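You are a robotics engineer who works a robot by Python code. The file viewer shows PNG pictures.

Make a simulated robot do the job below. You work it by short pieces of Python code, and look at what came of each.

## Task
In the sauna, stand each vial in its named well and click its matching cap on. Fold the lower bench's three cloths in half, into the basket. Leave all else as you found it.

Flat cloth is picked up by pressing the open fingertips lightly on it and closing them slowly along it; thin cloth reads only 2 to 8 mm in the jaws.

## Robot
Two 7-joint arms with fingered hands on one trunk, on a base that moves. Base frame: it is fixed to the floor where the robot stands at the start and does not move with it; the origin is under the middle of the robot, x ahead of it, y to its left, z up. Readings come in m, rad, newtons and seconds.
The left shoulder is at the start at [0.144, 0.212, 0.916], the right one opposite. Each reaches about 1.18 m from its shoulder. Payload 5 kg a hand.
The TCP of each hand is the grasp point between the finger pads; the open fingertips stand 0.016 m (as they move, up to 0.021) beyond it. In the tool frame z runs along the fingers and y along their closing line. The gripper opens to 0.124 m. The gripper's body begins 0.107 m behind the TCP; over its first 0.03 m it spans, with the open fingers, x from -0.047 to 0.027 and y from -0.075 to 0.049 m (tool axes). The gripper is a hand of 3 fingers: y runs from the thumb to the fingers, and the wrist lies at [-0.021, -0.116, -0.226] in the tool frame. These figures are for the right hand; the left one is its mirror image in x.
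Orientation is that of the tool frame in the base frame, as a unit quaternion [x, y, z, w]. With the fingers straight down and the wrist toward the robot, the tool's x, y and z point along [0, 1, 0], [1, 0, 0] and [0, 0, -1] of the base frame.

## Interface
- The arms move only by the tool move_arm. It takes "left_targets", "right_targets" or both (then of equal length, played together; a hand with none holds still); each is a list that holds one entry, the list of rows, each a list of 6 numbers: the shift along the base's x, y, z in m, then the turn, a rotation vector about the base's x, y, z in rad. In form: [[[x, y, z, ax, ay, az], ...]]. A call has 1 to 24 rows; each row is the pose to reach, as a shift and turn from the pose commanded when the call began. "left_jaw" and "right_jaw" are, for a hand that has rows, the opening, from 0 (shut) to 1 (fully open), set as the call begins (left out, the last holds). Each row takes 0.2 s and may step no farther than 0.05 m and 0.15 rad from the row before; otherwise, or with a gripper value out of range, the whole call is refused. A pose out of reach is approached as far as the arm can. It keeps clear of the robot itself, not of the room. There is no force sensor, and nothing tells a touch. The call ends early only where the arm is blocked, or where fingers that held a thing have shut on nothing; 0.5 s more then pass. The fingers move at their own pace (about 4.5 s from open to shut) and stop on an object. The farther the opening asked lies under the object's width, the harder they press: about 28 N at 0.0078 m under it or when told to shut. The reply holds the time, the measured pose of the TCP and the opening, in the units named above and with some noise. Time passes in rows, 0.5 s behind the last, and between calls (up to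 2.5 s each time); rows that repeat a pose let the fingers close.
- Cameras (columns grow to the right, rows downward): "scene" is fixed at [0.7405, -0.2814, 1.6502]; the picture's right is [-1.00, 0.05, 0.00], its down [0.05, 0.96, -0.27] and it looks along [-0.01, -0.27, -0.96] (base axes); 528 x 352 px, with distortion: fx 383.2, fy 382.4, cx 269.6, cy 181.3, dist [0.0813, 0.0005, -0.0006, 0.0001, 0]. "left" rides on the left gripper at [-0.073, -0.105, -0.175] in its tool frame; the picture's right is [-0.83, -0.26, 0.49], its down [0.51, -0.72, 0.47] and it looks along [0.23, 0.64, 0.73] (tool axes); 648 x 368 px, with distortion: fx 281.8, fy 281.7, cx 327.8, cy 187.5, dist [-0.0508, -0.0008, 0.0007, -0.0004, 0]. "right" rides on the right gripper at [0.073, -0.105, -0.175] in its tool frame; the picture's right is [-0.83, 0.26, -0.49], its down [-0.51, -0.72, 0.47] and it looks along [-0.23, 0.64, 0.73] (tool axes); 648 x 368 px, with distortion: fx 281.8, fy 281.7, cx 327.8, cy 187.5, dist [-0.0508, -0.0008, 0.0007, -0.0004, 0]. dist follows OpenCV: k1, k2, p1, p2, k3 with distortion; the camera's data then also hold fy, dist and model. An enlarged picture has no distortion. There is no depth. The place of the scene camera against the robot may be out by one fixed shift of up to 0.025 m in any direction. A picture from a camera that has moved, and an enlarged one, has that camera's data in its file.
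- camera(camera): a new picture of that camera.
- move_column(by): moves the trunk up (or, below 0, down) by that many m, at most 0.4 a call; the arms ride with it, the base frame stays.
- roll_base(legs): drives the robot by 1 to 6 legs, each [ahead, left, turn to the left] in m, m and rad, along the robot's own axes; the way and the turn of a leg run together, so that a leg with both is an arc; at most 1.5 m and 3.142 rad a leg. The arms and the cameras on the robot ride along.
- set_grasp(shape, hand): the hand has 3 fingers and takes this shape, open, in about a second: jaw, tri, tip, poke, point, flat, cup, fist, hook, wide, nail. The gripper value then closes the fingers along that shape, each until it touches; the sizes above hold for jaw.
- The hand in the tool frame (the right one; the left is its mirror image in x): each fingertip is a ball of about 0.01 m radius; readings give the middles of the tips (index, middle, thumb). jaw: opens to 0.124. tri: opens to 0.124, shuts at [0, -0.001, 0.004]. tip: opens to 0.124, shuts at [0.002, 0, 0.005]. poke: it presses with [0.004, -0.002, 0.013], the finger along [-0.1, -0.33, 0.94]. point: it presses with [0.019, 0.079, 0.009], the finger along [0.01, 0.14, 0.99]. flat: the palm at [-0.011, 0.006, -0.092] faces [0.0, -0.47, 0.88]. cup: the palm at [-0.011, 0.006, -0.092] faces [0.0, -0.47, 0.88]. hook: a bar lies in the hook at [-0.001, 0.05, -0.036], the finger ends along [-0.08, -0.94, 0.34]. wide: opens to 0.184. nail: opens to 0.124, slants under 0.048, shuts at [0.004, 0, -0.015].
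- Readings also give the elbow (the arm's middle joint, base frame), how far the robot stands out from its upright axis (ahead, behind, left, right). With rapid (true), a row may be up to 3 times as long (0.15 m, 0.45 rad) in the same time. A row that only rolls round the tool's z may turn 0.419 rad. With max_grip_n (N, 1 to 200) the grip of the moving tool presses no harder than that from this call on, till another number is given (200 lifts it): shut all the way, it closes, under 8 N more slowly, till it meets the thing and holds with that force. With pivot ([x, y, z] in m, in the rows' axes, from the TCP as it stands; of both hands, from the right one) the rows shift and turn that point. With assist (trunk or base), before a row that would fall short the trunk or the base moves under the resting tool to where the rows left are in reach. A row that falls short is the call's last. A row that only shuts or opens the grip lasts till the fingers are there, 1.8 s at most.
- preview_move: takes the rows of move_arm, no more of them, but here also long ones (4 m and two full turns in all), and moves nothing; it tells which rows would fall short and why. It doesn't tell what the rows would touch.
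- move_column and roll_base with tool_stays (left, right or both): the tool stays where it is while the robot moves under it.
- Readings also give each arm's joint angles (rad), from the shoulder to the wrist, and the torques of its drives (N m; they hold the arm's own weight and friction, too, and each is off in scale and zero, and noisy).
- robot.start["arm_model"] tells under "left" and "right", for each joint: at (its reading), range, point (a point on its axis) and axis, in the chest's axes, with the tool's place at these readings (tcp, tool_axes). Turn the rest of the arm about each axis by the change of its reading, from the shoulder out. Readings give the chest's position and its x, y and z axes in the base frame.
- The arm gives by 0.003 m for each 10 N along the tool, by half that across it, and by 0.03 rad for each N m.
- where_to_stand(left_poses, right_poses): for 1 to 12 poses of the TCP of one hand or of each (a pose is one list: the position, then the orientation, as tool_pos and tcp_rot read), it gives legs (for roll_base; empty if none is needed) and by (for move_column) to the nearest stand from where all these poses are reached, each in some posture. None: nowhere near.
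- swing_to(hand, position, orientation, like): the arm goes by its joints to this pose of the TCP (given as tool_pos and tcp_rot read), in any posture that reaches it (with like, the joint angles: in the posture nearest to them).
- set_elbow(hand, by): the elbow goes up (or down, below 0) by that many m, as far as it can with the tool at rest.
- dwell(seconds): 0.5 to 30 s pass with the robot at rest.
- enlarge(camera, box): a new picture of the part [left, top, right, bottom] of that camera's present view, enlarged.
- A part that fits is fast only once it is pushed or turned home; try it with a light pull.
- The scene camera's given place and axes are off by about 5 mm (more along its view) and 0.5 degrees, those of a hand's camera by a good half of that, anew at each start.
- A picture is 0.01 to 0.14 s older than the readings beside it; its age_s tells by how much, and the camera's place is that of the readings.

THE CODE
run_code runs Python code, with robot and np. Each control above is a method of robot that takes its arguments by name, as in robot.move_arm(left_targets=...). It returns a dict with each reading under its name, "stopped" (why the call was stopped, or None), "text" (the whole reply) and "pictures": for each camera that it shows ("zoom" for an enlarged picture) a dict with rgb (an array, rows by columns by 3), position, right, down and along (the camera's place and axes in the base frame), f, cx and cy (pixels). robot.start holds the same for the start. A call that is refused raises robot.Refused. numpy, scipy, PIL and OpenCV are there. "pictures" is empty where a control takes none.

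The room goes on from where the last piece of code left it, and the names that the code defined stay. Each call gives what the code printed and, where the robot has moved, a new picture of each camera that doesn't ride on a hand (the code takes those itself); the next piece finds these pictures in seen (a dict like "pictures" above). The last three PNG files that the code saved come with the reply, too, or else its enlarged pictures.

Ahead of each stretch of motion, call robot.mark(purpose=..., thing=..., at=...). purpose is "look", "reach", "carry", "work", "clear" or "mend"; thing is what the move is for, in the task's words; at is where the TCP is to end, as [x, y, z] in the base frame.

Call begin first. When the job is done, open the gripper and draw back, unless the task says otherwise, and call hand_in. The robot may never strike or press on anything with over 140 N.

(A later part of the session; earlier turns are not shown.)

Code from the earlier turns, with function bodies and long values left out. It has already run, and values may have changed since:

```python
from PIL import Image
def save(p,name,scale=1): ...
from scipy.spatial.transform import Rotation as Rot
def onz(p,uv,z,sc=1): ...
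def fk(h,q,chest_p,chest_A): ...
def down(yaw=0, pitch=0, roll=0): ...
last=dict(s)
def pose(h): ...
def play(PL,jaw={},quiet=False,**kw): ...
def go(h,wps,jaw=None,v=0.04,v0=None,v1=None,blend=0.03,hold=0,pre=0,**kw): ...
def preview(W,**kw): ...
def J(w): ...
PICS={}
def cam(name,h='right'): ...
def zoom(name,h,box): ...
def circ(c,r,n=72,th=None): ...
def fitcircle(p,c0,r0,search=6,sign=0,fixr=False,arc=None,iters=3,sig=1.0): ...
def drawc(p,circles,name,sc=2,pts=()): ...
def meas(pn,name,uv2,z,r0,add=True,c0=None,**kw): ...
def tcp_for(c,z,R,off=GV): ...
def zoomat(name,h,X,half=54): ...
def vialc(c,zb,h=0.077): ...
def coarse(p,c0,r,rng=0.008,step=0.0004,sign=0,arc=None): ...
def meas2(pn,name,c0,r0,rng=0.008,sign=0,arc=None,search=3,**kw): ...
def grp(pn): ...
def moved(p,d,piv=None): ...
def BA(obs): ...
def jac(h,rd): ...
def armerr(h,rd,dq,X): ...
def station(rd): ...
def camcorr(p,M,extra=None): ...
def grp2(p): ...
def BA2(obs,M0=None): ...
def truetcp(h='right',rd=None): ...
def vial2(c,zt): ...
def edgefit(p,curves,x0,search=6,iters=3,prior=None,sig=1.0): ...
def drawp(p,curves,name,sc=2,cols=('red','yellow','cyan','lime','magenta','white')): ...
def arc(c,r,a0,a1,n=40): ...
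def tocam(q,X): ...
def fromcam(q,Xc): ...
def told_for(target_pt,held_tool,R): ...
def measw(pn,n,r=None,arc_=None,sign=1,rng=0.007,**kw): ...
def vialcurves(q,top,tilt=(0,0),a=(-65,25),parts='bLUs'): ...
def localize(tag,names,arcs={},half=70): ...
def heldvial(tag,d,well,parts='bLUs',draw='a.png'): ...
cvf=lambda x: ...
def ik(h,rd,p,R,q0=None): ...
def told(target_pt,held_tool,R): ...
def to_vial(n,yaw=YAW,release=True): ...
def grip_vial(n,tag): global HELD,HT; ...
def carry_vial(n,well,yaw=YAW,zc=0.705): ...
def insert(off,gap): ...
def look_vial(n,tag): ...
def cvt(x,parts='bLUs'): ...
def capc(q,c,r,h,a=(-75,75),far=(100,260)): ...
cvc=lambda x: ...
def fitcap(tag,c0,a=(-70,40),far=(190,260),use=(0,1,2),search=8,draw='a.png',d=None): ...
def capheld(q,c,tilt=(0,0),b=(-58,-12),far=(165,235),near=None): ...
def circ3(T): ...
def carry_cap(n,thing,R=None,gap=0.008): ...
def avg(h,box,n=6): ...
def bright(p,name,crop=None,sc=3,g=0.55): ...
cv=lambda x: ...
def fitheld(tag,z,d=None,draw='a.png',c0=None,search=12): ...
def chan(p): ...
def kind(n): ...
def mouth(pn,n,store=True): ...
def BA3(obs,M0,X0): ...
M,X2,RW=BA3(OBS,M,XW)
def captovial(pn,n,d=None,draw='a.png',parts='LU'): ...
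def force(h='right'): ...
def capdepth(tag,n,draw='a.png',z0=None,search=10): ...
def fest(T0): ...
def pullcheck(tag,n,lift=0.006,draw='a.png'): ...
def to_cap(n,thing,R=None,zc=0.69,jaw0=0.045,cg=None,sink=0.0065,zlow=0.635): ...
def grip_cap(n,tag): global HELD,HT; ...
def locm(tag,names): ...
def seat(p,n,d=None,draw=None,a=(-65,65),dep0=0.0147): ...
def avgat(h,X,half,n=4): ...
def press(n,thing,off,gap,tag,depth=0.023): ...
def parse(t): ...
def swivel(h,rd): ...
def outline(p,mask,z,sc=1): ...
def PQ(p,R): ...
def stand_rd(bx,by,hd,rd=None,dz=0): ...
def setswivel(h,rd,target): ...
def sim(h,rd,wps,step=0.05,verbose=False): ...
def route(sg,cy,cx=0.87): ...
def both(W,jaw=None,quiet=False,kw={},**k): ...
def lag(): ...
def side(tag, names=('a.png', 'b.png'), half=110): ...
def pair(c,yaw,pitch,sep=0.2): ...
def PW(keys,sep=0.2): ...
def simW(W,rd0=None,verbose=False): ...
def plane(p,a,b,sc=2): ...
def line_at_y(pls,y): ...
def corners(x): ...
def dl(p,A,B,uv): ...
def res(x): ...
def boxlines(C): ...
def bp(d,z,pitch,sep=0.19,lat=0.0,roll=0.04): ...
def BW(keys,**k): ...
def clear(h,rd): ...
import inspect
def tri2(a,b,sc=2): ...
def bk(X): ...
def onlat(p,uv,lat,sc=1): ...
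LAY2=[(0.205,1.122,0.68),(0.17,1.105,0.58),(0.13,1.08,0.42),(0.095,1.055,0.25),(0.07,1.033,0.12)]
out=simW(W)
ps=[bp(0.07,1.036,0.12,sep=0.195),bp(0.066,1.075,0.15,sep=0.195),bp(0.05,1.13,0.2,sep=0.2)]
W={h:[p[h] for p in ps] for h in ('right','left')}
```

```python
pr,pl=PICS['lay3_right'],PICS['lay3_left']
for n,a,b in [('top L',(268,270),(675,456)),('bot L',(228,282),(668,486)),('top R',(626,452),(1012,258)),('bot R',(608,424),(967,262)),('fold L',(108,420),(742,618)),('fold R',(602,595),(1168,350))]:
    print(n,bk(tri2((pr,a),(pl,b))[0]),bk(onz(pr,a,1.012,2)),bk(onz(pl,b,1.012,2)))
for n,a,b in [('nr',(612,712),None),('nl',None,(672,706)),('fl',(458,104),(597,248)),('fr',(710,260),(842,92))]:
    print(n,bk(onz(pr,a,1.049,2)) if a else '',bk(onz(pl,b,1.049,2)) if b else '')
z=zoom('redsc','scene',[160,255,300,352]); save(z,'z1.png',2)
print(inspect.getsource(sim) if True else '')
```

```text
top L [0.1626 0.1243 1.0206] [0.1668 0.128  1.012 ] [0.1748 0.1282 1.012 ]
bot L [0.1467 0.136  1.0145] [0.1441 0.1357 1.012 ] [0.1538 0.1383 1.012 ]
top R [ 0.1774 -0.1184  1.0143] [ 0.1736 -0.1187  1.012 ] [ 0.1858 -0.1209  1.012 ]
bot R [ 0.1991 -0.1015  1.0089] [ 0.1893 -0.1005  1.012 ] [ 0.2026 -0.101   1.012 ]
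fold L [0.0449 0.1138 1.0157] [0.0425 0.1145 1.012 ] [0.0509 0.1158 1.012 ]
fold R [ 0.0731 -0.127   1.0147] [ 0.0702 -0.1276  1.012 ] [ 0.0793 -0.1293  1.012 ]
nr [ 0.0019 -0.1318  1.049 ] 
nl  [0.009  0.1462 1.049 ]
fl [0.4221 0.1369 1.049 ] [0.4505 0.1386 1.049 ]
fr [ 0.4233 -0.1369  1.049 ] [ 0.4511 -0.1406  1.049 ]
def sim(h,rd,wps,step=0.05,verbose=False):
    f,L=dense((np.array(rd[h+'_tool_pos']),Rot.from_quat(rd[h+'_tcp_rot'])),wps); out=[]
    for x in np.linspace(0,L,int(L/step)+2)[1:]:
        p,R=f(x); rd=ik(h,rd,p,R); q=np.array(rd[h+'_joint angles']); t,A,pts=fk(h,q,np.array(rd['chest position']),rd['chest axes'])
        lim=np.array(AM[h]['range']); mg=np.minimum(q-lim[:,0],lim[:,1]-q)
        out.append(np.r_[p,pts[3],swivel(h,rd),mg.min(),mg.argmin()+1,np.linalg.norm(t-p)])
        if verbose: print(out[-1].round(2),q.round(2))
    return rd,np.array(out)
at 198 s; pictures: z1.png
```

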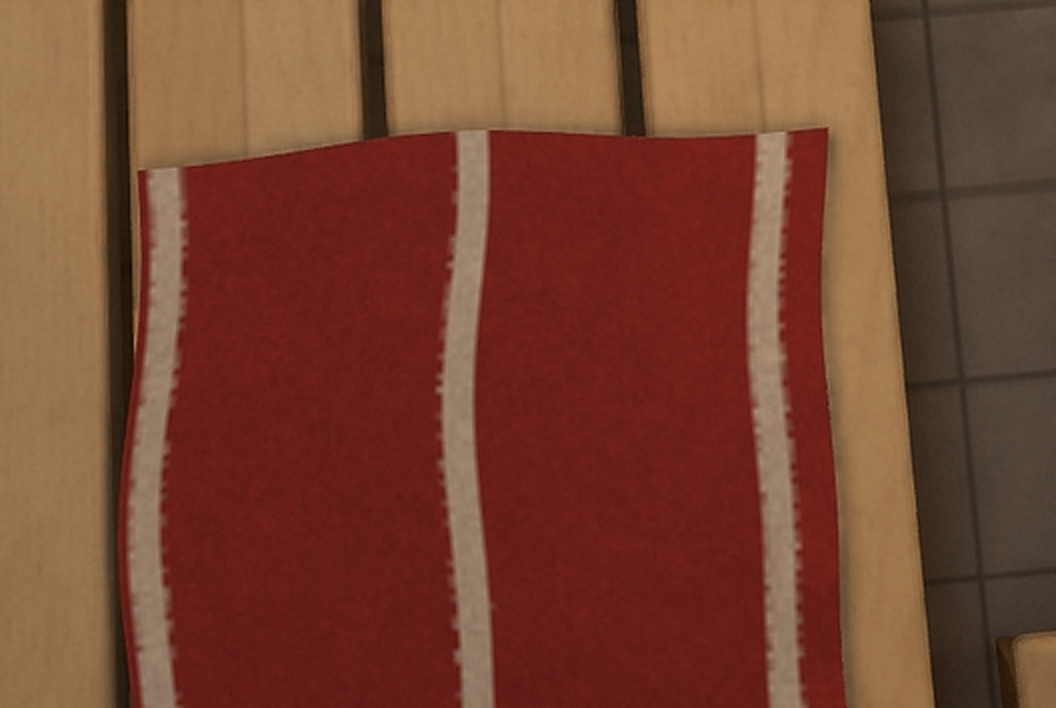

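```python
zc=camcorr(PICS['redsc'],M)
for n,uv in [('far R',(138,171)),('near R',(829,128)),('mid R',(485,129)),('far y1',(124,450)),('near y1',(830,450)),('far y2',(131,700)),('near y2',(846,700)),('far .03',(139,250)),('near .03',(823,220)),('stripe',(470,230))]:
    print(n,onz(zc,uv,0.566,2).round(4))
DN=[((1.03,-0.64,1.13),-0.13,0.3),((0.99,-0.52,1.00),-0.08,0.22),((0.92,-0.33,0.82),-0.02,0.12),((0.862,-0.215,0.68),0,0.05),((0.862,-0.215,0.576),0,0.02)]
W=PW(DN); out=simW(W,verbose=True)
preview(W)
```

```text
far R [ 0.9868 -0.3393  0.566 ]
near R [ 0.7339 -0.3432  0.566 ]
mid R [ 0.8599 -0.3485  0.566 ]
far y1 [ 0.9898 -0.243   0.566 ]
near y1 [ 0.7387 -0.2318  0.566 ]
far y2 [ 0.9855 -0.1604  0.566 ]
near y2 [ 0.7369 -0.1494  0.566 ]
far .03 [ 0.9858 -0.3114  0.566 ]
near .03 [ 0.7376 -0.3108  0.566 ]
stripe [ 0.8658 -0.313   0.566 ]
[ 1.14 -0.77  1.13  0.72 -0.83  0.97 22.5   0.69  0.29  6.    0.  ] [ 1.66  0.34 -0.25  1.6   0.41 -1.71  0.27]
[ 1.1  -0.76  1.13  0.7  -0.84  0.95 23.    0.64  0.23  6.    0.  ] [ 1.59  0.37 -0.23  1.77  0.42 -1.78  0.3 ]
[ 1.05 -0.75  1.13  0.68 -0.84  0.93 23.5   0.59  0.16  6.    0.  ] [ 1.54  0.39 -0.21  1.92  0.43 -1.85  0.33]
[ 1.02 -0.73  1.12  0.67 -0.84  0.91 24.1   0.55  0.12  6.    0.  ] [ 1.48  0.4  -0.21  2.04  0.43 -1.89  0.36]
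[ 1.   -0.7   1.08  0.66 -0.83  0.88 25.1   0.52  0.11  6.    0.  ] [ 1.43  0.37 -0.24  2.09  0.4  -1.9   0.39]
[ 1.   -0.66  1.05  0.65 -0.82  0.86 26.    0.51  0.11  6.    0.  ] [ 1.37  0.35 -0.29  2.13  0.37 -1.89  0.42]
[ 0.99 -0.63  1.01  0.64 -0.8   0.84 26.7   0.5   0.12  6.    0.  ] [ 1.32  0.33 -0.34  2.16  0.33 -1.89  0.45]
[ 0.97 -0.6   0.98  0.62 -0.79  0.82 27.2   0.49  0.13  6.    0.  ] [ 1.27  0.3  -0.39  2.19  0.28 -1.88  0.49]
[ 0.96 -0.56  0.95  0.61 -0.77  0.8  27.5   0.48  0.14  6.    0.  ] [ 1.22  0.28 -0.46  2.2   0.23 -1.87  0.52]
[ 0.95 -0.53  0.92  0.6  -0.76  0.78 27.5   0.48  0.15  6.    0.  ] [ 1.17  0.25 -0.52  2.21  0.17 -1.85  0.55]
[ 0.94 -0.5   0.88  0.58 -0.74  0.77 27.2   0.48  0.17  6.    0.  ] [ 1.13  0.23 -0.59  2.21  0.12 -1.84  0.58]
[ 0.93 -0.46  0.85  0.57 -0.72  0.75 26.6   0.48  0.19  6.    0.  ] [ 1.09  0.2  -0.66  2.2   0.06 -1.81  0.61]
[ 0.92 -0.43  0.82  0.56 -0.71  0.74 25.8   0.49  0.22  6.    0.  ] [ 1.05  0.17 -0.73  2.17  0.01 -1.78  0.64]
[ 0.9  -0.4   0.78  0.54 -0.69  0.73 24.7   0.5   0.26  6.    0.  ] [ 1.01  0.15 -0.79  2.15 -0.05 -1.75  0.68]
[ 0.89 -0.37  0.75  0.52 -0.68  0.72 23.4   0.52  0.29  6.    0.  ] [ 0.96  0.14 -0.85  2.11 -0.1  -1.71  0.71]
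[ 0.87 -0.34  0.71  0.51 -0.67  0.71 21.8   0.54  0.33  6.    0.  ] [ 0.93  0.11 -0.9   2.06 -0.15 -1.67  0.75]
[ 0.86 -0.32  0.67  0.49 -0.66  0.7  20.5   0.56  0.39  6.    0.  ] [ 0.89  0.1  -0.95  2.   -0.18 -1.62  0.78]
[ 0.86 -0.32  0.62  0.47 -0.66  0.7  20.2   0.58  0.47  6.    0.  ] [ 0.86  0.12 -0.96  1.93 -0.19 -1.53  0.81]
[ 0.86 -0.32  0.58  0.46 -0.66  0.7  20.2   0.61  0.53  2.    0.  ] [ 0.83  0.13 -0.97  1.85 -0.2  -1.44  0.84]
right elbow ymin -0.84 dist 0.48-0.69 margin 0.11 j6 at [ 1.   -0.7   1.08] err 0.000 end elbow [ 0.46 -0.66  0.7  20.2 ]
[ 1.17 -0.57  1.13  0.86 -0.12  1.21 82.7   0.72  0.6   6.    0.  ] [ 2.25  0.38 -1.36  1.5   0.88 -1.41  1.11]
[ 1.12 -0.56  1.13  0.86 -0.09  1.21 83.8   0.67  0.52  6.    0.  ] [ 2.25  0.44 -1.36  1.67  0.85 -1.48  1.21]
[ 1.08 -0.55  1.13  0.85 -0.07  1.21 84.8   0.62  0.45  6.    0.  ] [ 2.26  0.48 -1.37  1.82  0.83 -1.56  1.29]
[ 1.04 -0.53  1.12  0.85 -0.05  1.21 85.5   0.58  0.39  6.    0.  ] [ 2.25  0.52 -1.37  1.94  0.82 -1.62  1.36]
[ 1.03 -0.5   1.08  0.84 -0.02  1.19 85.2   0.55  0.39  6.    0.  ] [ 2.21  0.59 -1.38  2.02  0.81 -1.62  1.39]
[ 1.02 -0.47  1.05  0.83  0.01  1.17 85.1   0.52  0.4   6.    0.  ] [ 2.17  0.66 -1.4   2.1   0.79 -1.61  1.41]
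[ 1.   -0.43  1.01  0.81  0.04  1.15 85.2   0.5   0.35  4.    0.  ] [ 2.13  0.73 -1.42  2.16  0.77 -1.59  1.43]
[ 0.99 -0.4   0.98  0.79  0.07  1.14 85.5   0.47  0.29  4.    0.  ] [ 2.08  0.81 -1.44  2.22  0.74 -1.57  1.45]
[ 0.98 -0.37  0.95  0.77  0.1   1.12 86.    0.45  0.24  4.    0.  ] [ 2.04  0.89 -1.46  2.28  0.71 -1.54  1.46]
[ 0.96 -0.33  0.92  0.74  0.13  1.11 86.9   0.44  0.19  4.    0.  ] [ 1.99  0.98 -1.49  2.32  0.67 -1.49  1.46]
[ 0.95 -0.3   0.88  0.71  0.16  1.1  88.2   0.42  0.16  4.    0.  ] [ 1.94  1.06 -1.52  2.35  0.62 -1.44  1.47]
[ 0.94 -0.26  0.85  0.68  0.19  1.1  90.    0.41  0.14  4.    0.  ] [ 1.89  1.14 -1.55  2.38  0.57 -1.38  1.47]
[ 0.92 -0.23  0.82  0.65  0.21  1.09 92.3   0.41  0.13  4.    0.  ] [ 1.84  1.22 -1.58  2.39  0.52 -1.31  1.47]
[ 0.91 -0.2   0.78  0.62  0.23  1.09 95.1   0.41  0.13  4.    0.  ] [ 1.79  1.29 -1.62  2.39  0.45 -1.23  1.48]
[ 0.89 -0.17  0.75  0.59  0.24  1.09 98.5   0.41  0.14  4.    0.  ] [ 1.73  1.35 -1.66  2.37  0.38 -1.15  1.5 ]
[  0.88  -0.14   0.71   0.57   0.25   1.09 102.5    0.42   0.17   4.     0.  ] [ 1.67  1.4  -1.69  2.35  0.31 -1.07  1.52]
[  0.86  -0.12   0.67   0.56   0.25   1.09 106.5    0.44   0.21   4.     0.  ] [ 1.62  1.41 -1.73  2.3   0.24 -1.    1.56]
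[  0.86  -0.12   0.63   0.57   0.25   1.07 109.     0.47   0.29   4.     0.  ] [ 1.57  1.36 -1.76  2.23  0.16 -0.96  1.62]
[  0.86  -0.12   0.58   0.59   0.24   1.05 111.1    0.51   0.38   4.     0.  ] [ 1.52  1.3  -1.79  2.14  0.1  -0.92  1.68]
left elbow ymin -0.12 dist 0.41-0.72 margin 0.13 j4 at [ 0.92 -0.23  0.82] err 0.000 end elbow [  0.59   0.24   1.05 111.1 ]
every row is in reach
left fingertips at the last pose, as now bent (base frame): [[0.886, -0.123, 0.571], [0.886, -0.099, 0.571], [0.837, -0.115, 0.573]]
right fingertips at the last pose, as now bent (base frame): [[0.886, -0.306, 0.571], [0.886, -0.33, 0.571], [0.837, -0.315, 0.572]]
at 198 s; pictures: scene
```

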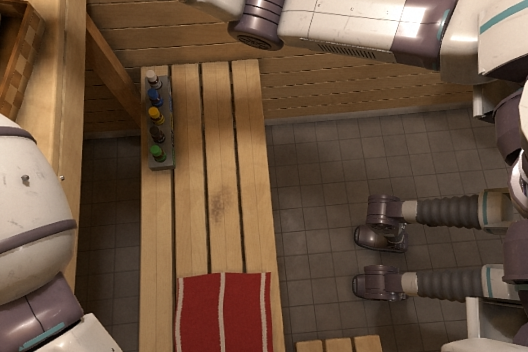

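```python
for k,p in PICS.items():
    if p.get('cam')=='left' and p['rgb'].shape[0]==368: print(k,np.round(p['position'],2),np.round(p['along'],2))
print(robot.start['pictures'].keys())
for k,p in robot.start['pictures'].items():
    print(k,np.round(p['position'],2),np.round(p['along'],2)); save(p,'st_%s.png'%k,2)
```

```text
LB [ 0.86 -0.37  0.9 ] [ 0.64  0.24 -0.73]
EAl [ 0.76 -0.46  0.85] [ 0.66  0.23 -0.71]
EBl [ 0.76 -0.46  0.85] [ 0.66  0.23 -0.71]
ECl [ 0.76 -0.46  0.75] [ 0.66  0.23 -0.72]
EDl [ 0.76 -0.46  0.75] [ 0.66  0.23 -0.72]
EEl [ 0.76 -0.46  0.82] [ 0.66  0.23 -0.72]
EFl [ 0.83 -0.5   0.97] [ 0.7   0.21 -0.68]
EGl [ 0.92 -0.6   1.31] [ 0.97  0.07 -0.24]
pre_lay_left [ 0.92 -0.6   1.31] [ 0.97  0.07 -0.24]
lay0_left [ 1.2  -0.65  1.26] [ 0.99  0.06 -0.15]
lay1_left [ 1.2  -0.66  1.2 ] [ 0.99  0.07 -0.15]
lay2_left [ 1.11 -0.63  1.2 ] [ 0.75  0.09 -0.66]
lay3_left [ 1.08 -0.62  1.28] [ 0.79  0.08 -0.6 ]
dict_keys(['scene', 'right', 'left'])
scene [ 0.74 -0.28  1.65] [-0.01 -0.27 -0.96]
right [ 0.32 -0.58  0.89] [ 0.64 -0.23 -0.74]
left [ 0.71 -0.18  0.9 ] [ 0.64  0.24 -0.73]
at 198 s; pictures: st_scene.png, st_right.png, st_left.png
```

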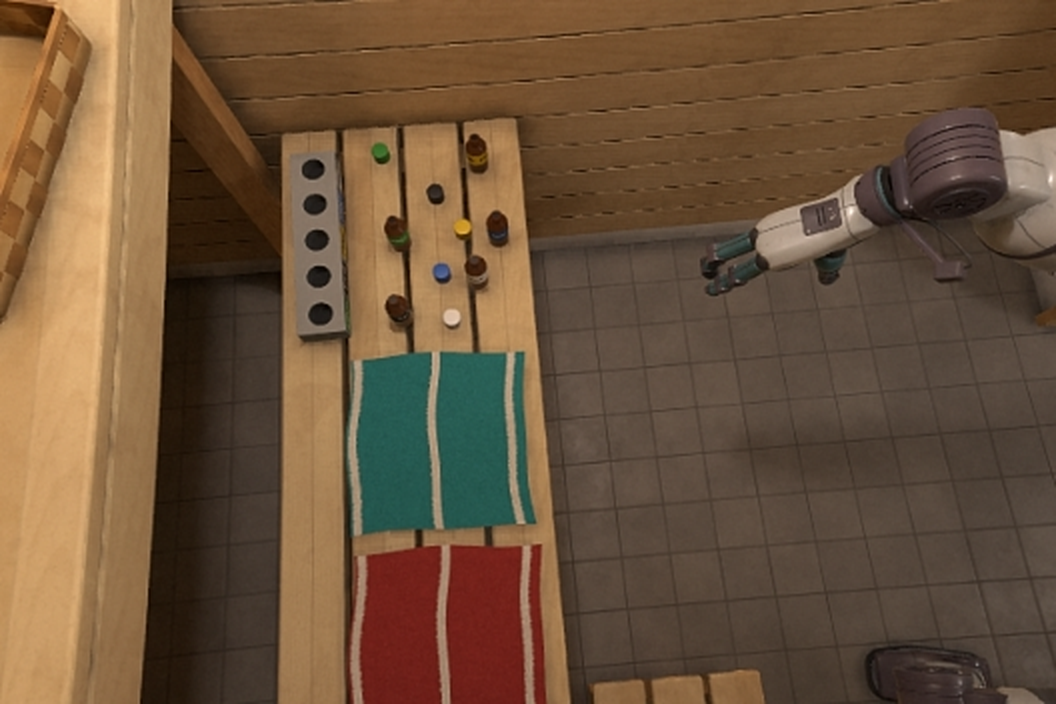

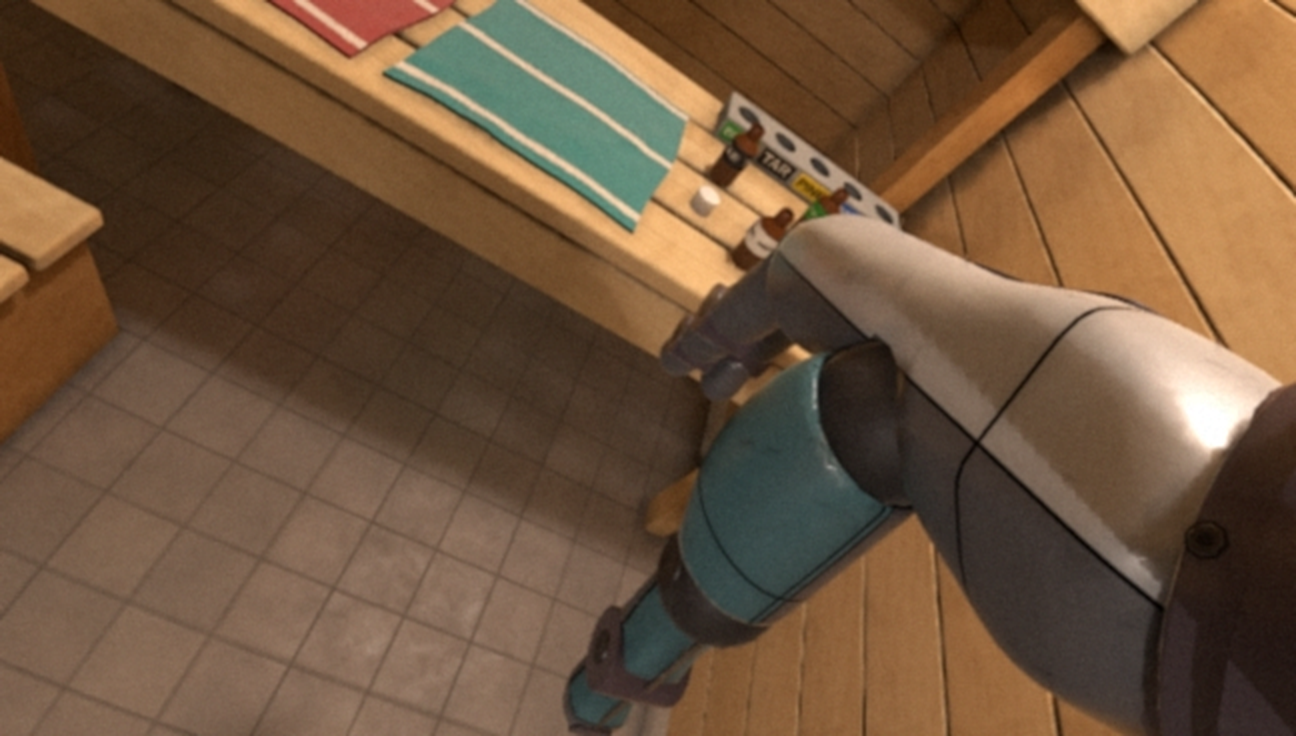

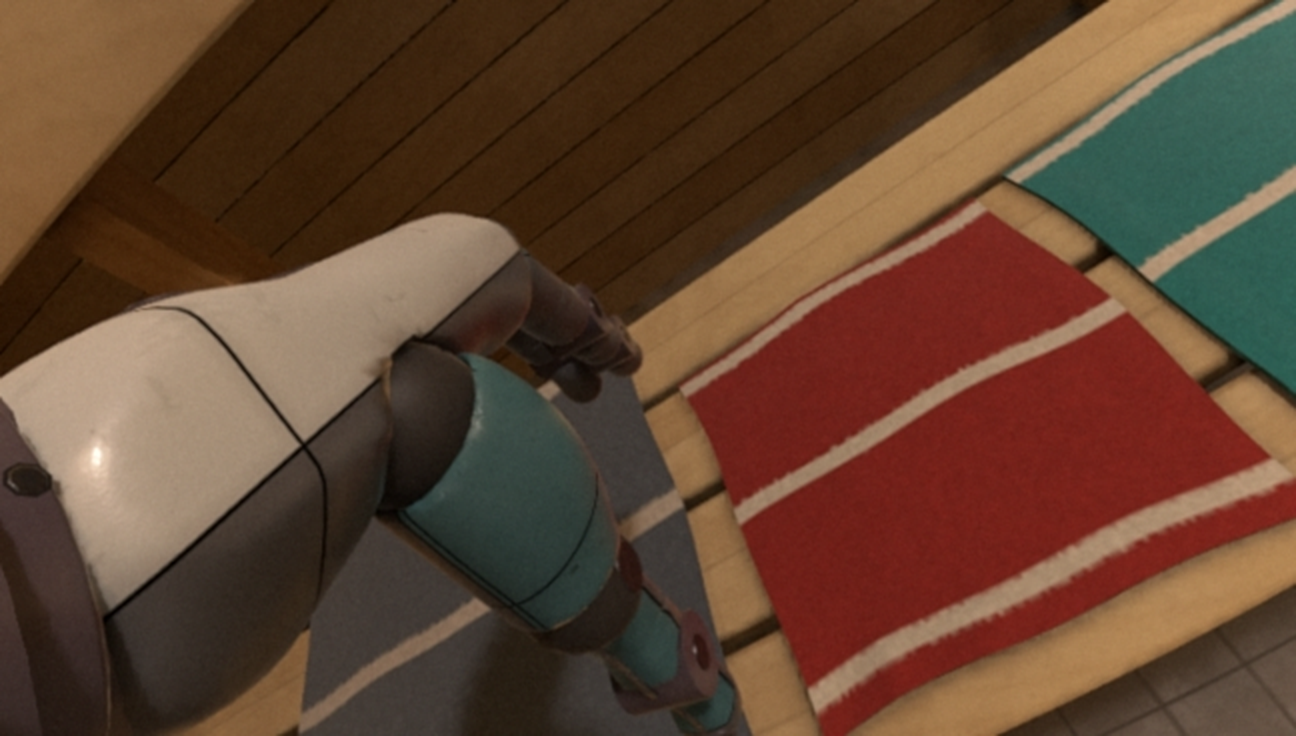

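```python
p=robot.start['pictures']['left']
for n,uv in [('red farR',(981,198)),('red farL',(679,387)),('red stripeL',(738,514)),('red stripeR',(1122,305)),('red nearL edge',(822,735)),('red near edge',(1000,632)),('red near edge',(870,712)),('red near',(1290,520)),
   ('grey farR',(625,360)),('grey R stripe',(682,500)),('grey R edge',(748,735)),('grey L stripe',(301,722)),('grey L edge',(312,622)),('grey far stripe',(548,392)),('grey stripe mid',(400,652)),('grey stripe mid',(480,606))]:
    print(n,onz(p,uv,0.566,2).round(4))
```

```text
red farR [ 0.992  -0.3379  0.566 ]
red farL [ 0.9843 -0.0834  0.566 ]
red stripeL [ 0.8677 -0.0902  0.566 ]
red stripeR [ 0.8708 -0.3439  0.566 ]
red nearL edge [ 0.7383 -0.089   0.566 ]
red near edge [ 0.7501 -0.1907  0.566 ]
red near edge [ 0.74   -0.1165  0.566 ]
red near [ 0.7417 -0.3235  0.566 ]
grey farR [ 1.0407 -0.0469  0.566 ]
grey R stripe [ 0.8959 -0.0566  0.566 ]
grey R edge [ 0.7507 -0.0505  0.566 ]
grey L stripe [0.8755 0.3433 0.566 ]
grey L edge [0.9644 0.3435 0.566 ]
grey far stripe [1.0581 0.0347 0.566 ]
grey stripe mid [0.8926 0.2189 0.566 ]
grey stripe mid [0.8962 0.13   0.566 ]
at 198 s; pictures: none, as the robot has not moved
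```

```python
print([k for k in PICS if k.startswith('E')])
def side(names,file,crop=None):
    ims=[]
    for n in names:
        a=(255*(np.asarray(PICS[n]['rgb'])/255.)**0.7).astype(np.uint8); ims.append(a)
    Image.fromarray(np.vstack([np.hstack(ims[i:i+2]) for i in range(0,len(ims),2)])).save(file)
ks=[k for k in ['EBl','EBr','ECl','ECr','EDl','EDr','EEl','EEr'] if k in PICS]
for k in ks: print(k,PICS[k]['rd']['left_tool_pos'],PICS[k]['rd']['right_tool_pos'],PICS[k]['rd']['left_width'])
side(ks[:4],'z1.png'); side(ks[4:],'z2.png')
hs={}
for k,p in PICS.items():
    rd=p.get('rd')
    if rd: 
        b=rd['robot x, y, heading']; d=Rot.from_euler('z',-b[2]).apply(np.array(rd['chest position'])-[b[0],b[1],0]); hs[round(d[2],2)]=(d.round(3),round(float(np.arcsin(-rd['chest axes'][0][2])),3),rd['trunk travel left (down, up)'],rd['stands out'])
for k in sorted(hs): print(k,hs[k])
print(robot.start['chest position'],robot.start['chest axes'],robot.start['stands out'],robot.start['trunk travel left (down, up)'])
```

```text
['EAr', 'EAl', 'EBr', 'EBl', 'ECr', 'ECl', 'EDr', 'EDl', 'EEr', 'EEl', 'EFr', 'EFl', 'EGr', 'EGl', 'EGr1', 'EGl1', 'EGr2']
EBl [0.8709, -0.3858, 0.6794] [0.8724, -0.5899, 0.6809] 0.046
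EBr [0.8709, -0.3858, 0.6794] [0.8724, -0.5899, 0.6809] 0.046
ECl [0.8689, -0.3907, 0.5788] [0.8733, -0.5915, 0.5798] 0.0464
ECr [0.8689, -0.3907, 0.5788] [0.8733, -0.5915, 0.5798] 0.0464
EDl [0.8692, -0.391, 0.5788] [0.8733, -0.5908, 0.58] 0.0018
EDr [0.8692, -0.391, 0.5788] [0.8733, -0.5908, 0.58] 0.0018
EEl [0.8689, -0.3907, 0.6505] [0.8728, -0.5909, 0.6513] 0.0
EEr [0.8689, -0.3907, 0.6505] [0.8728, -0.5909, 0.6513] 0.0
0.93 (array([0.128, 0.002, 0.93 ]), 0.778, [-0.117, 0.447], [0.8, 0.3, 0.34, 0.7])
1.16 (array([ 0.071, -0.001,  1.163]), 0.573, [-0.342, 0.221], [1.03, 0.29, 0.42, 0.43])
[0.1299, 0.0001, 0.9302] [[0.7124, 0.0, -0.7018], [-0.0001, 1.0, 0.0], [0.7018, 0.0001, 0.7124]] [0.91, 0.3, 0.41, 0.74] [-0.116, 0.447]
at 198 s; pictures: z1.png, z2.png
```

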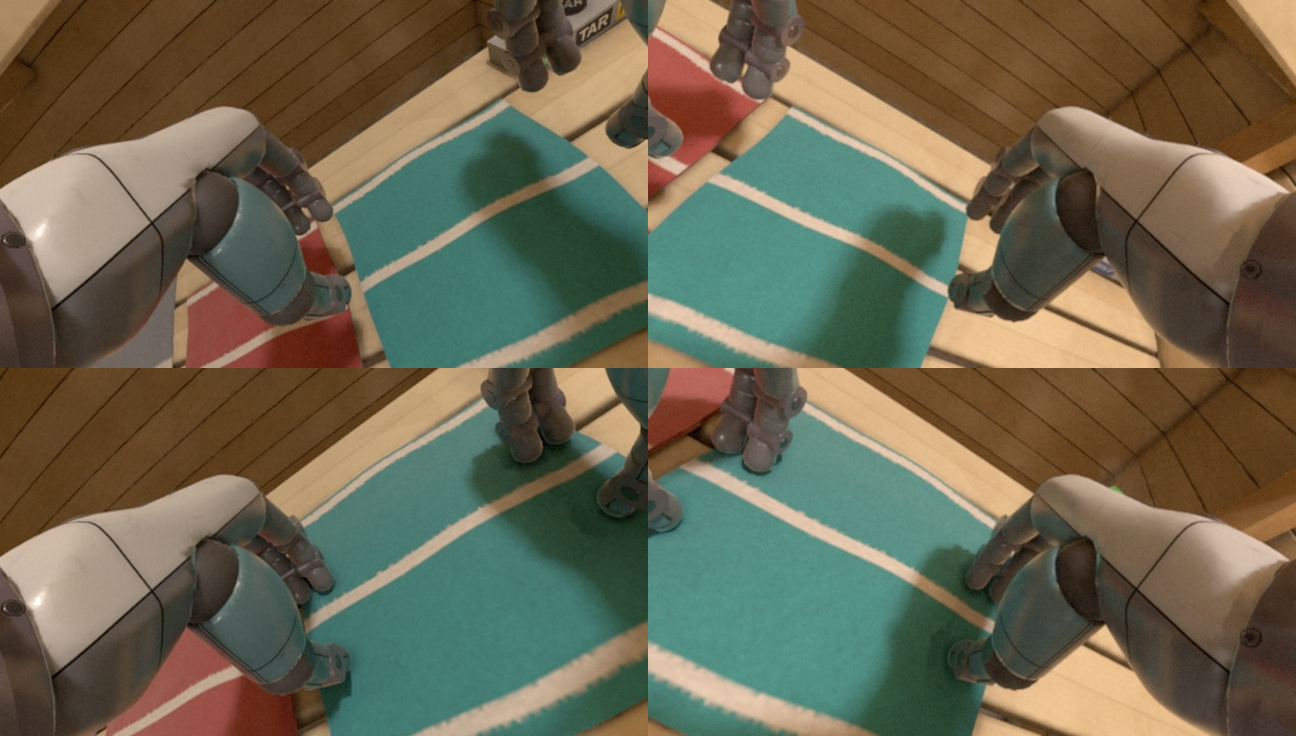

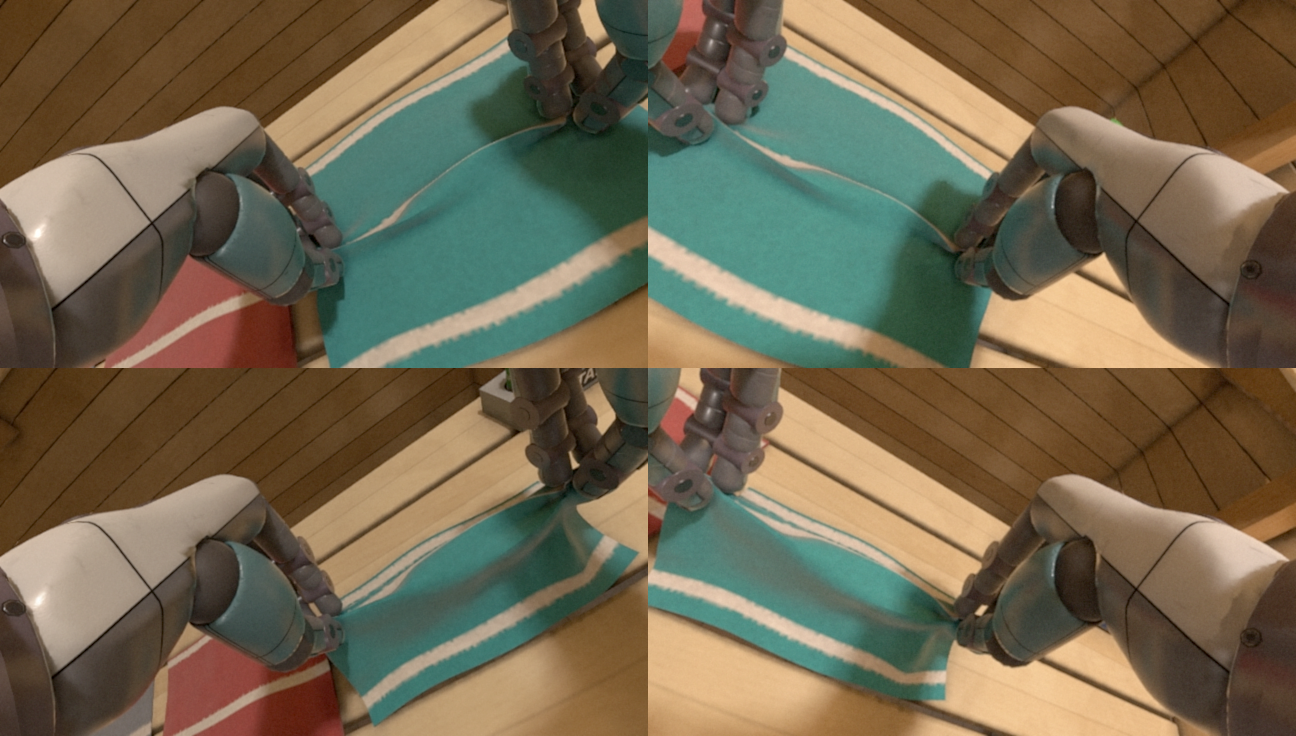

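```python
DN=[((1.035,-0.645,1.13),-0.13,0.33),((0.995,-0.52,1.00),-0.08,0.26),((0.92,-0.33,0.82),-0.02,0.12),((0.862,-0.217,0.67),0,0.03)]
W=PW(DN)
robot.mark(purpose='reach',thing='red cloth',at=[0.862,-0.217,0.576])
r=both(W,jaw=J(0.046),v=0.04,v0=0.015,v1=0.012,blend=0.05)
for h in ('right','left'):
    p=cam('RA'+h[0],h); drawc(p,[],'RA_%s.png'%h,pts=[(0.862,-0.317,0.566),(0.862,-0.117,0.566)])
```

```text
right pos [ 0.8623 -0.3166  0.67  ] cmd [ 0.862 -0.317  0.67 ] ypr [-0.003 -0.031 -0.003] w 0.0444 elbow [0.523, -0.6818, 0.718]
left pos [ 0.8617 -0.1163  0.6697] cmd [ 0.862 -0.117  0.67 ] ypr [ 0.003 -0.03  -0.001] w 0.0458 elbow [0.5559, 0.2549, 1.092]
t 203.4 stopped None base [0.2729, -0.3866, -0.151] chest [0.3431, -0.3986, 1.1608]
at 203 s; pictures: scene, RA_right.png, RA_left.png
```

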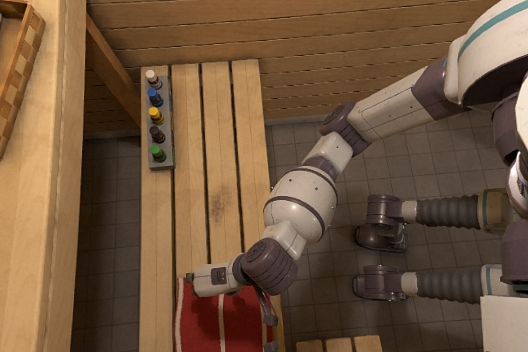

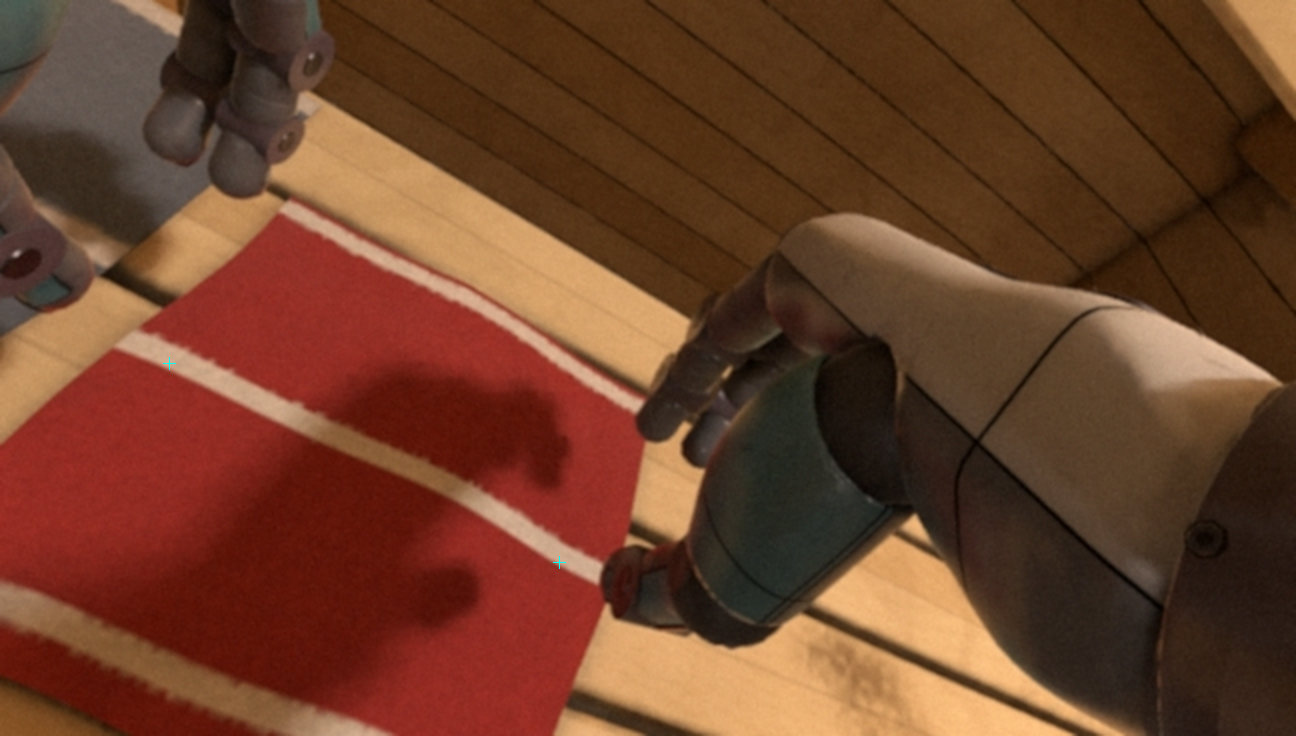

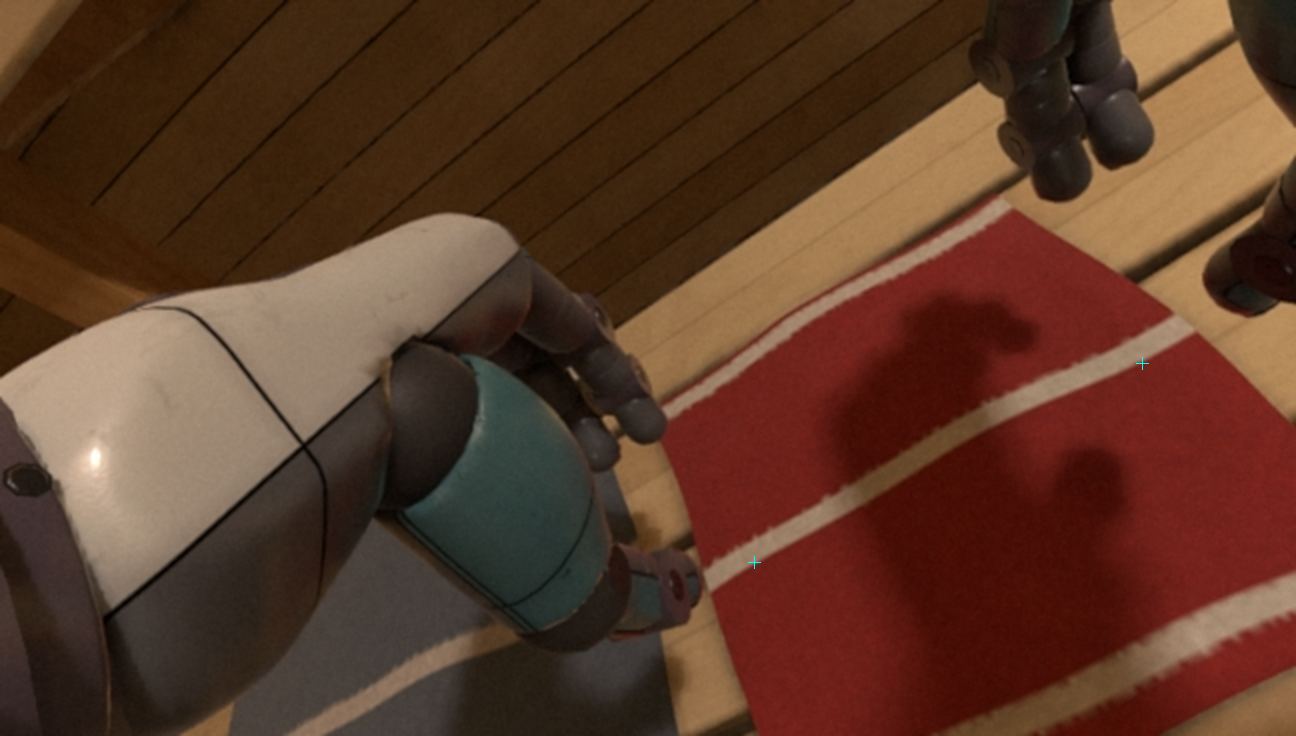

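```python
pr,pl=PICS['RAr'],PICS['RAl']
for n,uv in [('stripe near @R',(557,561)),('stripe far @R',(566,541)),('edge R',(603,586)),('edge R far',(644,440)),('edge R near',(554,730)),('stripe L end',(115,348)),('far edge',(600,376))]: print('r',n,onz(pr,uv,0.566,2).round(4))
for n,uv in [('stripe near @L',(757,563)),('stripe far @L',(748,543)),('edge L',(711,591)),('edge L far',(663,442)),('edge L near',(755,730)),('stripe R end',(1195,333)),('far edge',(700,380)),('grey L',(230,730)),('grey L',(236,705)),('grey R',(677,730)),('grey R',(618,480)),('grey stripe near',(330,735)),('grey stripe near',(430,675)),('grey stripe near',(500,645))]: print('l',n,onz(pl,uv,0.566,2).round(4))
for n,uv in [('grey farR',(319,106)),('grey far',(140,3)),('grey R stripe',(103,270)),('grey R',(2,335))]: print('r',n,onz(pr,uv,0.566,2).round(4))
```

```text
r stripe near @R [ 0.8624 -0.3156  0.566 ]
r stripe far @R [ 0.8742 -0.3162  0.566 ]
r edge R [ 0.8612 -0.3436  0.566 ]
r edge R far [ 0.9564 -0.3398  0.566 ]
r edge R near [ 0.7921 -0.3425  0.566 ]
r stripe L end [ 0.8566 -0.0963  0.566 ]
r far edge [ 0.9832 -0.2976  0.566 ]
l stripe near @L [ 0.8612 -0.1181  0.566 ]
l stripe far @L [ 0.8729 -0.1175  0.566 ]
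l edge L [ 0.8586 -0.0896  0.566 ]
l edge L far [ 0.9574 -0.0898  0.566 ]
l edge L near [ 0.7926 -0.0892  0.566 ]
l stripe R end [ 0.8628 -0.3424  0.566 ]
l far edge [ 0.9859 -0.1273  0.566 ]
l grey L [0.9201 0.3413 0.566 ]
l grey L [0.9387 0.3392 0.566 ]
l grey R [ 0.8048 -0.0514  0.566 ]
l grey R [ 0.949  -0.0528  0.566 ]
l grey stripe near [0.8799 0.2097 0.566 ]
l grey stripe near [0.8874 0.1123 0.566 ]
l grey stripe near [0.8846 0.0523 0.566 ]
r grey farR [ 1.0581 -0.0548  0.566 ]
r grey far [1.0517 0.0651 0.566 ]
r grey R stripe [ 0.8857 -0.065   0.566 ]
r grey R [ 0.8387 -0.0619  0.566 ]
at 203 s; pictures: none, as the robot has not moved
```

```python
R=down(0,0.02)
W={'right':[(np.array([0.8618,-0.316,0.576]),R)],'left':[(np.array([0.8615,-0.117,0.575]),R)]}
r=both(W,v=0.02,v0=0.012,v1=0.003)
lag()
cam('RBr','right');cam('RBl','left'); side(['RBl','RBr'],'z1.png')
```

```text
right pos [ 0.862  -0.3157  0.5812] cmd [ 0.8618 -0.316   0.576 ] ypr [-0.003 -0.021 -0.001] w 0.0458 elbow [0.4931, -0.6889, 0.7059]
left pos [ 0.8617 -0.1173  0.5789] cmd [ 0.8615 -0.117   0.575 ] ypr [ 0.    -0.018 -0.001] w 0.0466 elbow [0.5872, 0.2349, 1.052]
t 205.3 stopped None base [0.2729, -0.3866, -0.151] chest [0.3416, -0.3991, 1.1603]
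left lag [ 0.0002 -0.0003  0.0039] tips [[-0.0088, 0.0324, 0.0053], [0.0159, 0.0321, 0.0042], [0.0006, -0.0338, 0.0031]] tq [13.77, 17.87, -1.29, 1.79, -1.24, -0.1, -0.36]
right lag [0.0002 0.0003 0.0052] tips [[0.0091, 0.0317, 0.0043], [-0.0148, 0.0328, 0.0052], [0.0006, -0.0337, 0.0033]] tq [16.01, -4.65, 5.54, 10.72, -0.12, 0.38, 0.2]
at 205 s; pictures: scene, z1.png
```

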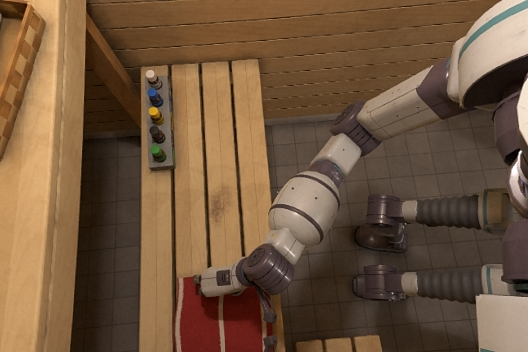

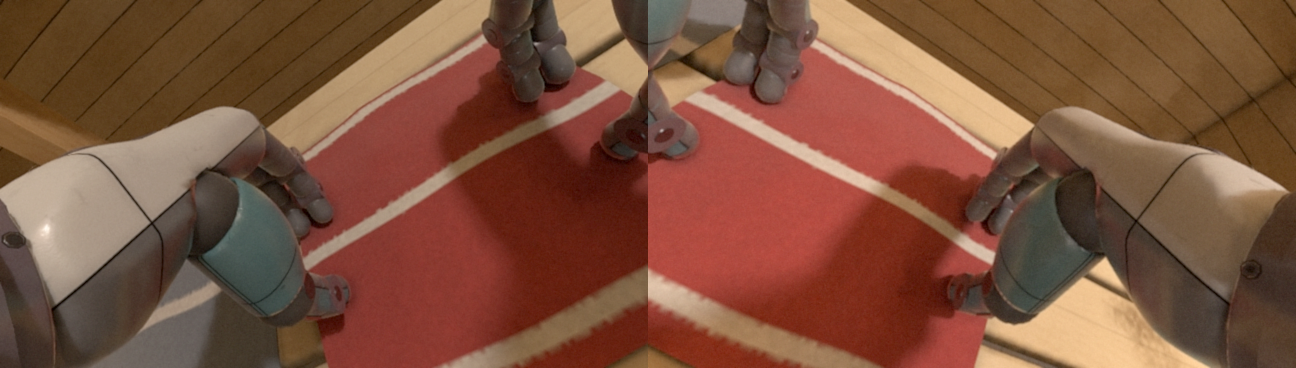

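```python
robot.mark(purpose='work',thing='red cloth',at=[0.862,-0.217,0.577])
W={'right':[(np.array([0.8618,-0.316,0.5772]),R)],'left':[(np.array([0.8615,-0.117,0.5751]),R)]}
r=both(W,jaw=0,hold=9,kw=dict(max_grip_n=15))
lag()
cam('RCr','right');cam('RCl','left'); side(['RCl','RCr'],'z1.png')
```

```text
right pos [ 0.8623 -0.3147  0.5816] cmd [ 0.8618 -0.316   0.5772] ypr [ 0.    -0.023  0.   ] w 0.0053 elbow [0.493, -0.6881, 0.706]
left pos [ 0.8616 -0.1172  0.5781] cmd [ 0.8615 -0.117   0.5751] ypr [ 0.    -0.018 -0.001] w 0.0077 elbow [0.5868, 0.2353, 1.051]
t 207.8 stopped None base [0.2729, -0.3866, -0.151] chest [0.3419, -0.3989, 1.1602]
left lag [ 0.0001 -0.0002  0.003 ] tips [[-0.0089, 0.0043, 0.0042], [0.0156, 0.0029, 0.0026], [0.0002, -0.0177, 0.0014]] tq [14.45, 18.13, -0.67, 2.39, -1.25, -0.1, -0.35]
right lag [0.0005 0.0013 0.0044] tips [[0.0094, 0.002, 0.0044], [-0.0149, 0.0034, 0.004], [-0.0004, -0.0226, 0.0037]] tq [16.61, -2.92, 6.51, 11.23, -0.84, -0.02, 0.16]
at 208 s; pictures: scene, z1.png
```

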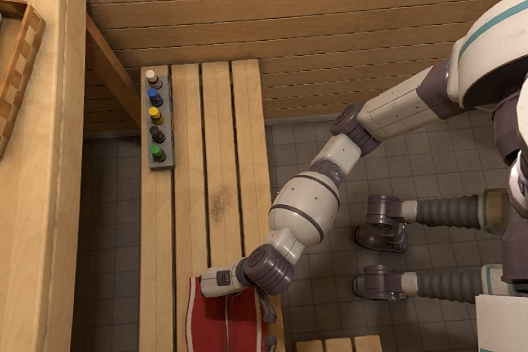

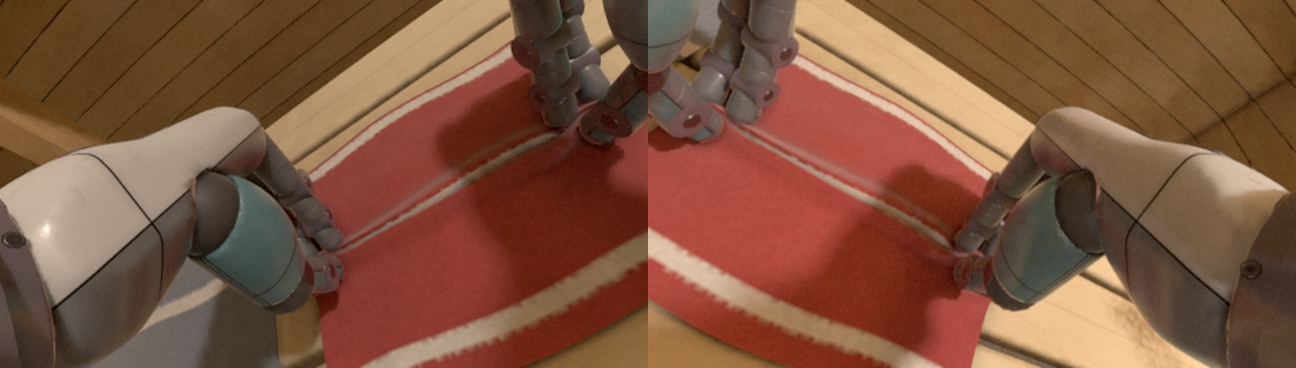

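```python
robot.mark(purpose='carry',thing='red cloth',at=[0.862,-0.217,0.65])
W={'right':[(np.array([0.8618,-0.3155,0.65]),R)],'left':[(np.array([0.8615,-0.1175,0.65]),R)]}
r=both(W,v=0.014,v0=0.004)
lag()
cam('RDr','right');cam('RDl','left'); side(['RDl','RDr'],'z1.png')
```

```text
right pos [ 0.8615 -0.3149  0.6497] cmd [ 0.8618 -0.3155  0.65  ] ypr [-0.001 -0.021 -0.001] w 0.0 elbow [0.516, -0.683, 0.7151]
left pos [ 0.8613 -0.1173  0.6505] cmd [ 0.8615 -0.1175  0.65  ] ypr [ 0.003 -0.02  -0.   ] w 0.0 elbow [0.5619, 0.2509, 1.083]
t 209.9 stopped None base [0.2729, -0.3866, -0.151] chest [0.3431, -0.3987, 1.1611]
left lag [-0.0002  0.0002  0.0005] tips [[-0.0068, 0.0014, 0.0056], [0.015, 0.0008, 0.0047], [0.0004, -0.0166, 0.003]] tq [16.34, 17.33, 1.53, 2.96, -1.65, -0.37, -0.42]
right lag [-0.0003  0.0006 -0.0003] tips [[0.0098, 0.0015, 0.0043], [-0.0151, 0.0013, 0.0038], [0.0008, -0.0191, 0.0028]] tq [21.65, -7.04, 8.14, 14.53, -1.27, 0.55, 0.17]
at 210 s; pictures: scene, z1.png
```

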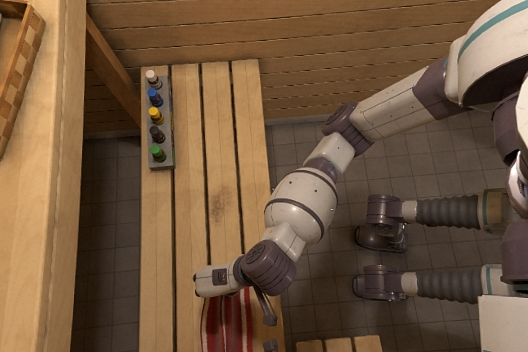

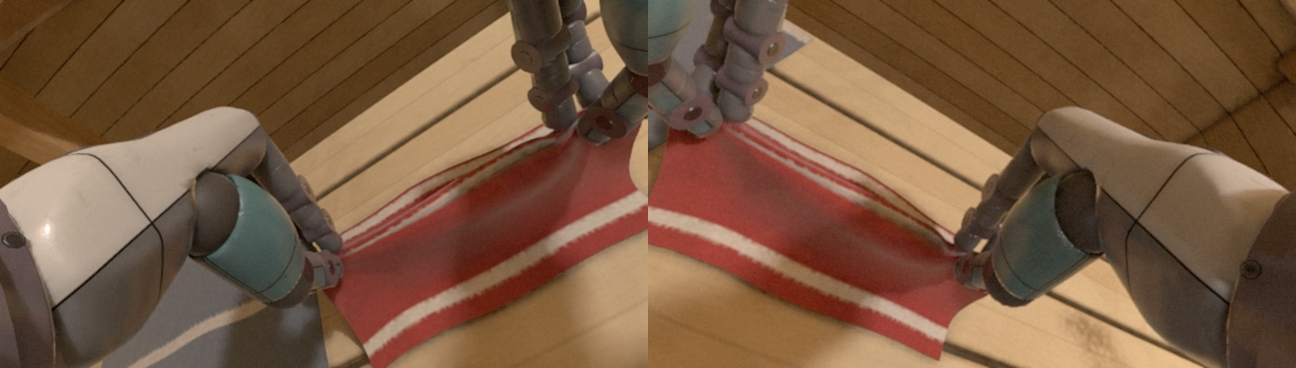

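```python
rd=dict(last)
for h in ('right','left'):
    t,A,pts=fk(h,rd[h+'_joint angles'],np.array(rd['chest position']),rd['chest axes']); print(h,np.round(pts,3),np.linalg.norm(pts[3]-pts[1]),np.linalg.norm(pts[5]-pts[3]), A.T@(pts[5]-t) if hasattr(A,'T') else '')
z=zoom('legs','scene',[330,170,528,352]); save(z,'z1.png',2)
```

```text
right [[ 0.34  -0.528  1.15 ]
 [ 0.327 -0.61   1.15 ]
 [ 0.377 -0.641  1.019]
 [ 0.516 -0.684  0.715]
 [ 0.602 -0.57   0.746]
 [ 0.742 -0.336  0.873]
 [ 0.775 -0.336  0.829]] 0.47977738697051625 0.4430829616743766 [-0.0213 -0.1158 -0.2256]
left [[ 0.379 -0.275  1.15 ]
 [ 0.392 -0.192  1.15 ]
 [ 0.436 -0.056  1.137]
 [ 0.563  0.251  1.082]
 [ 0.637  0.153  1.004]
 [ 0.741 -0.097  0.874]
 [ 0.775 -0.097  0.83 ]] 0.47974295578594156 0.4430897255708763 [ 0.0213 -0.1159 -0.2255]
at 210 s; pictures: z1.png
```

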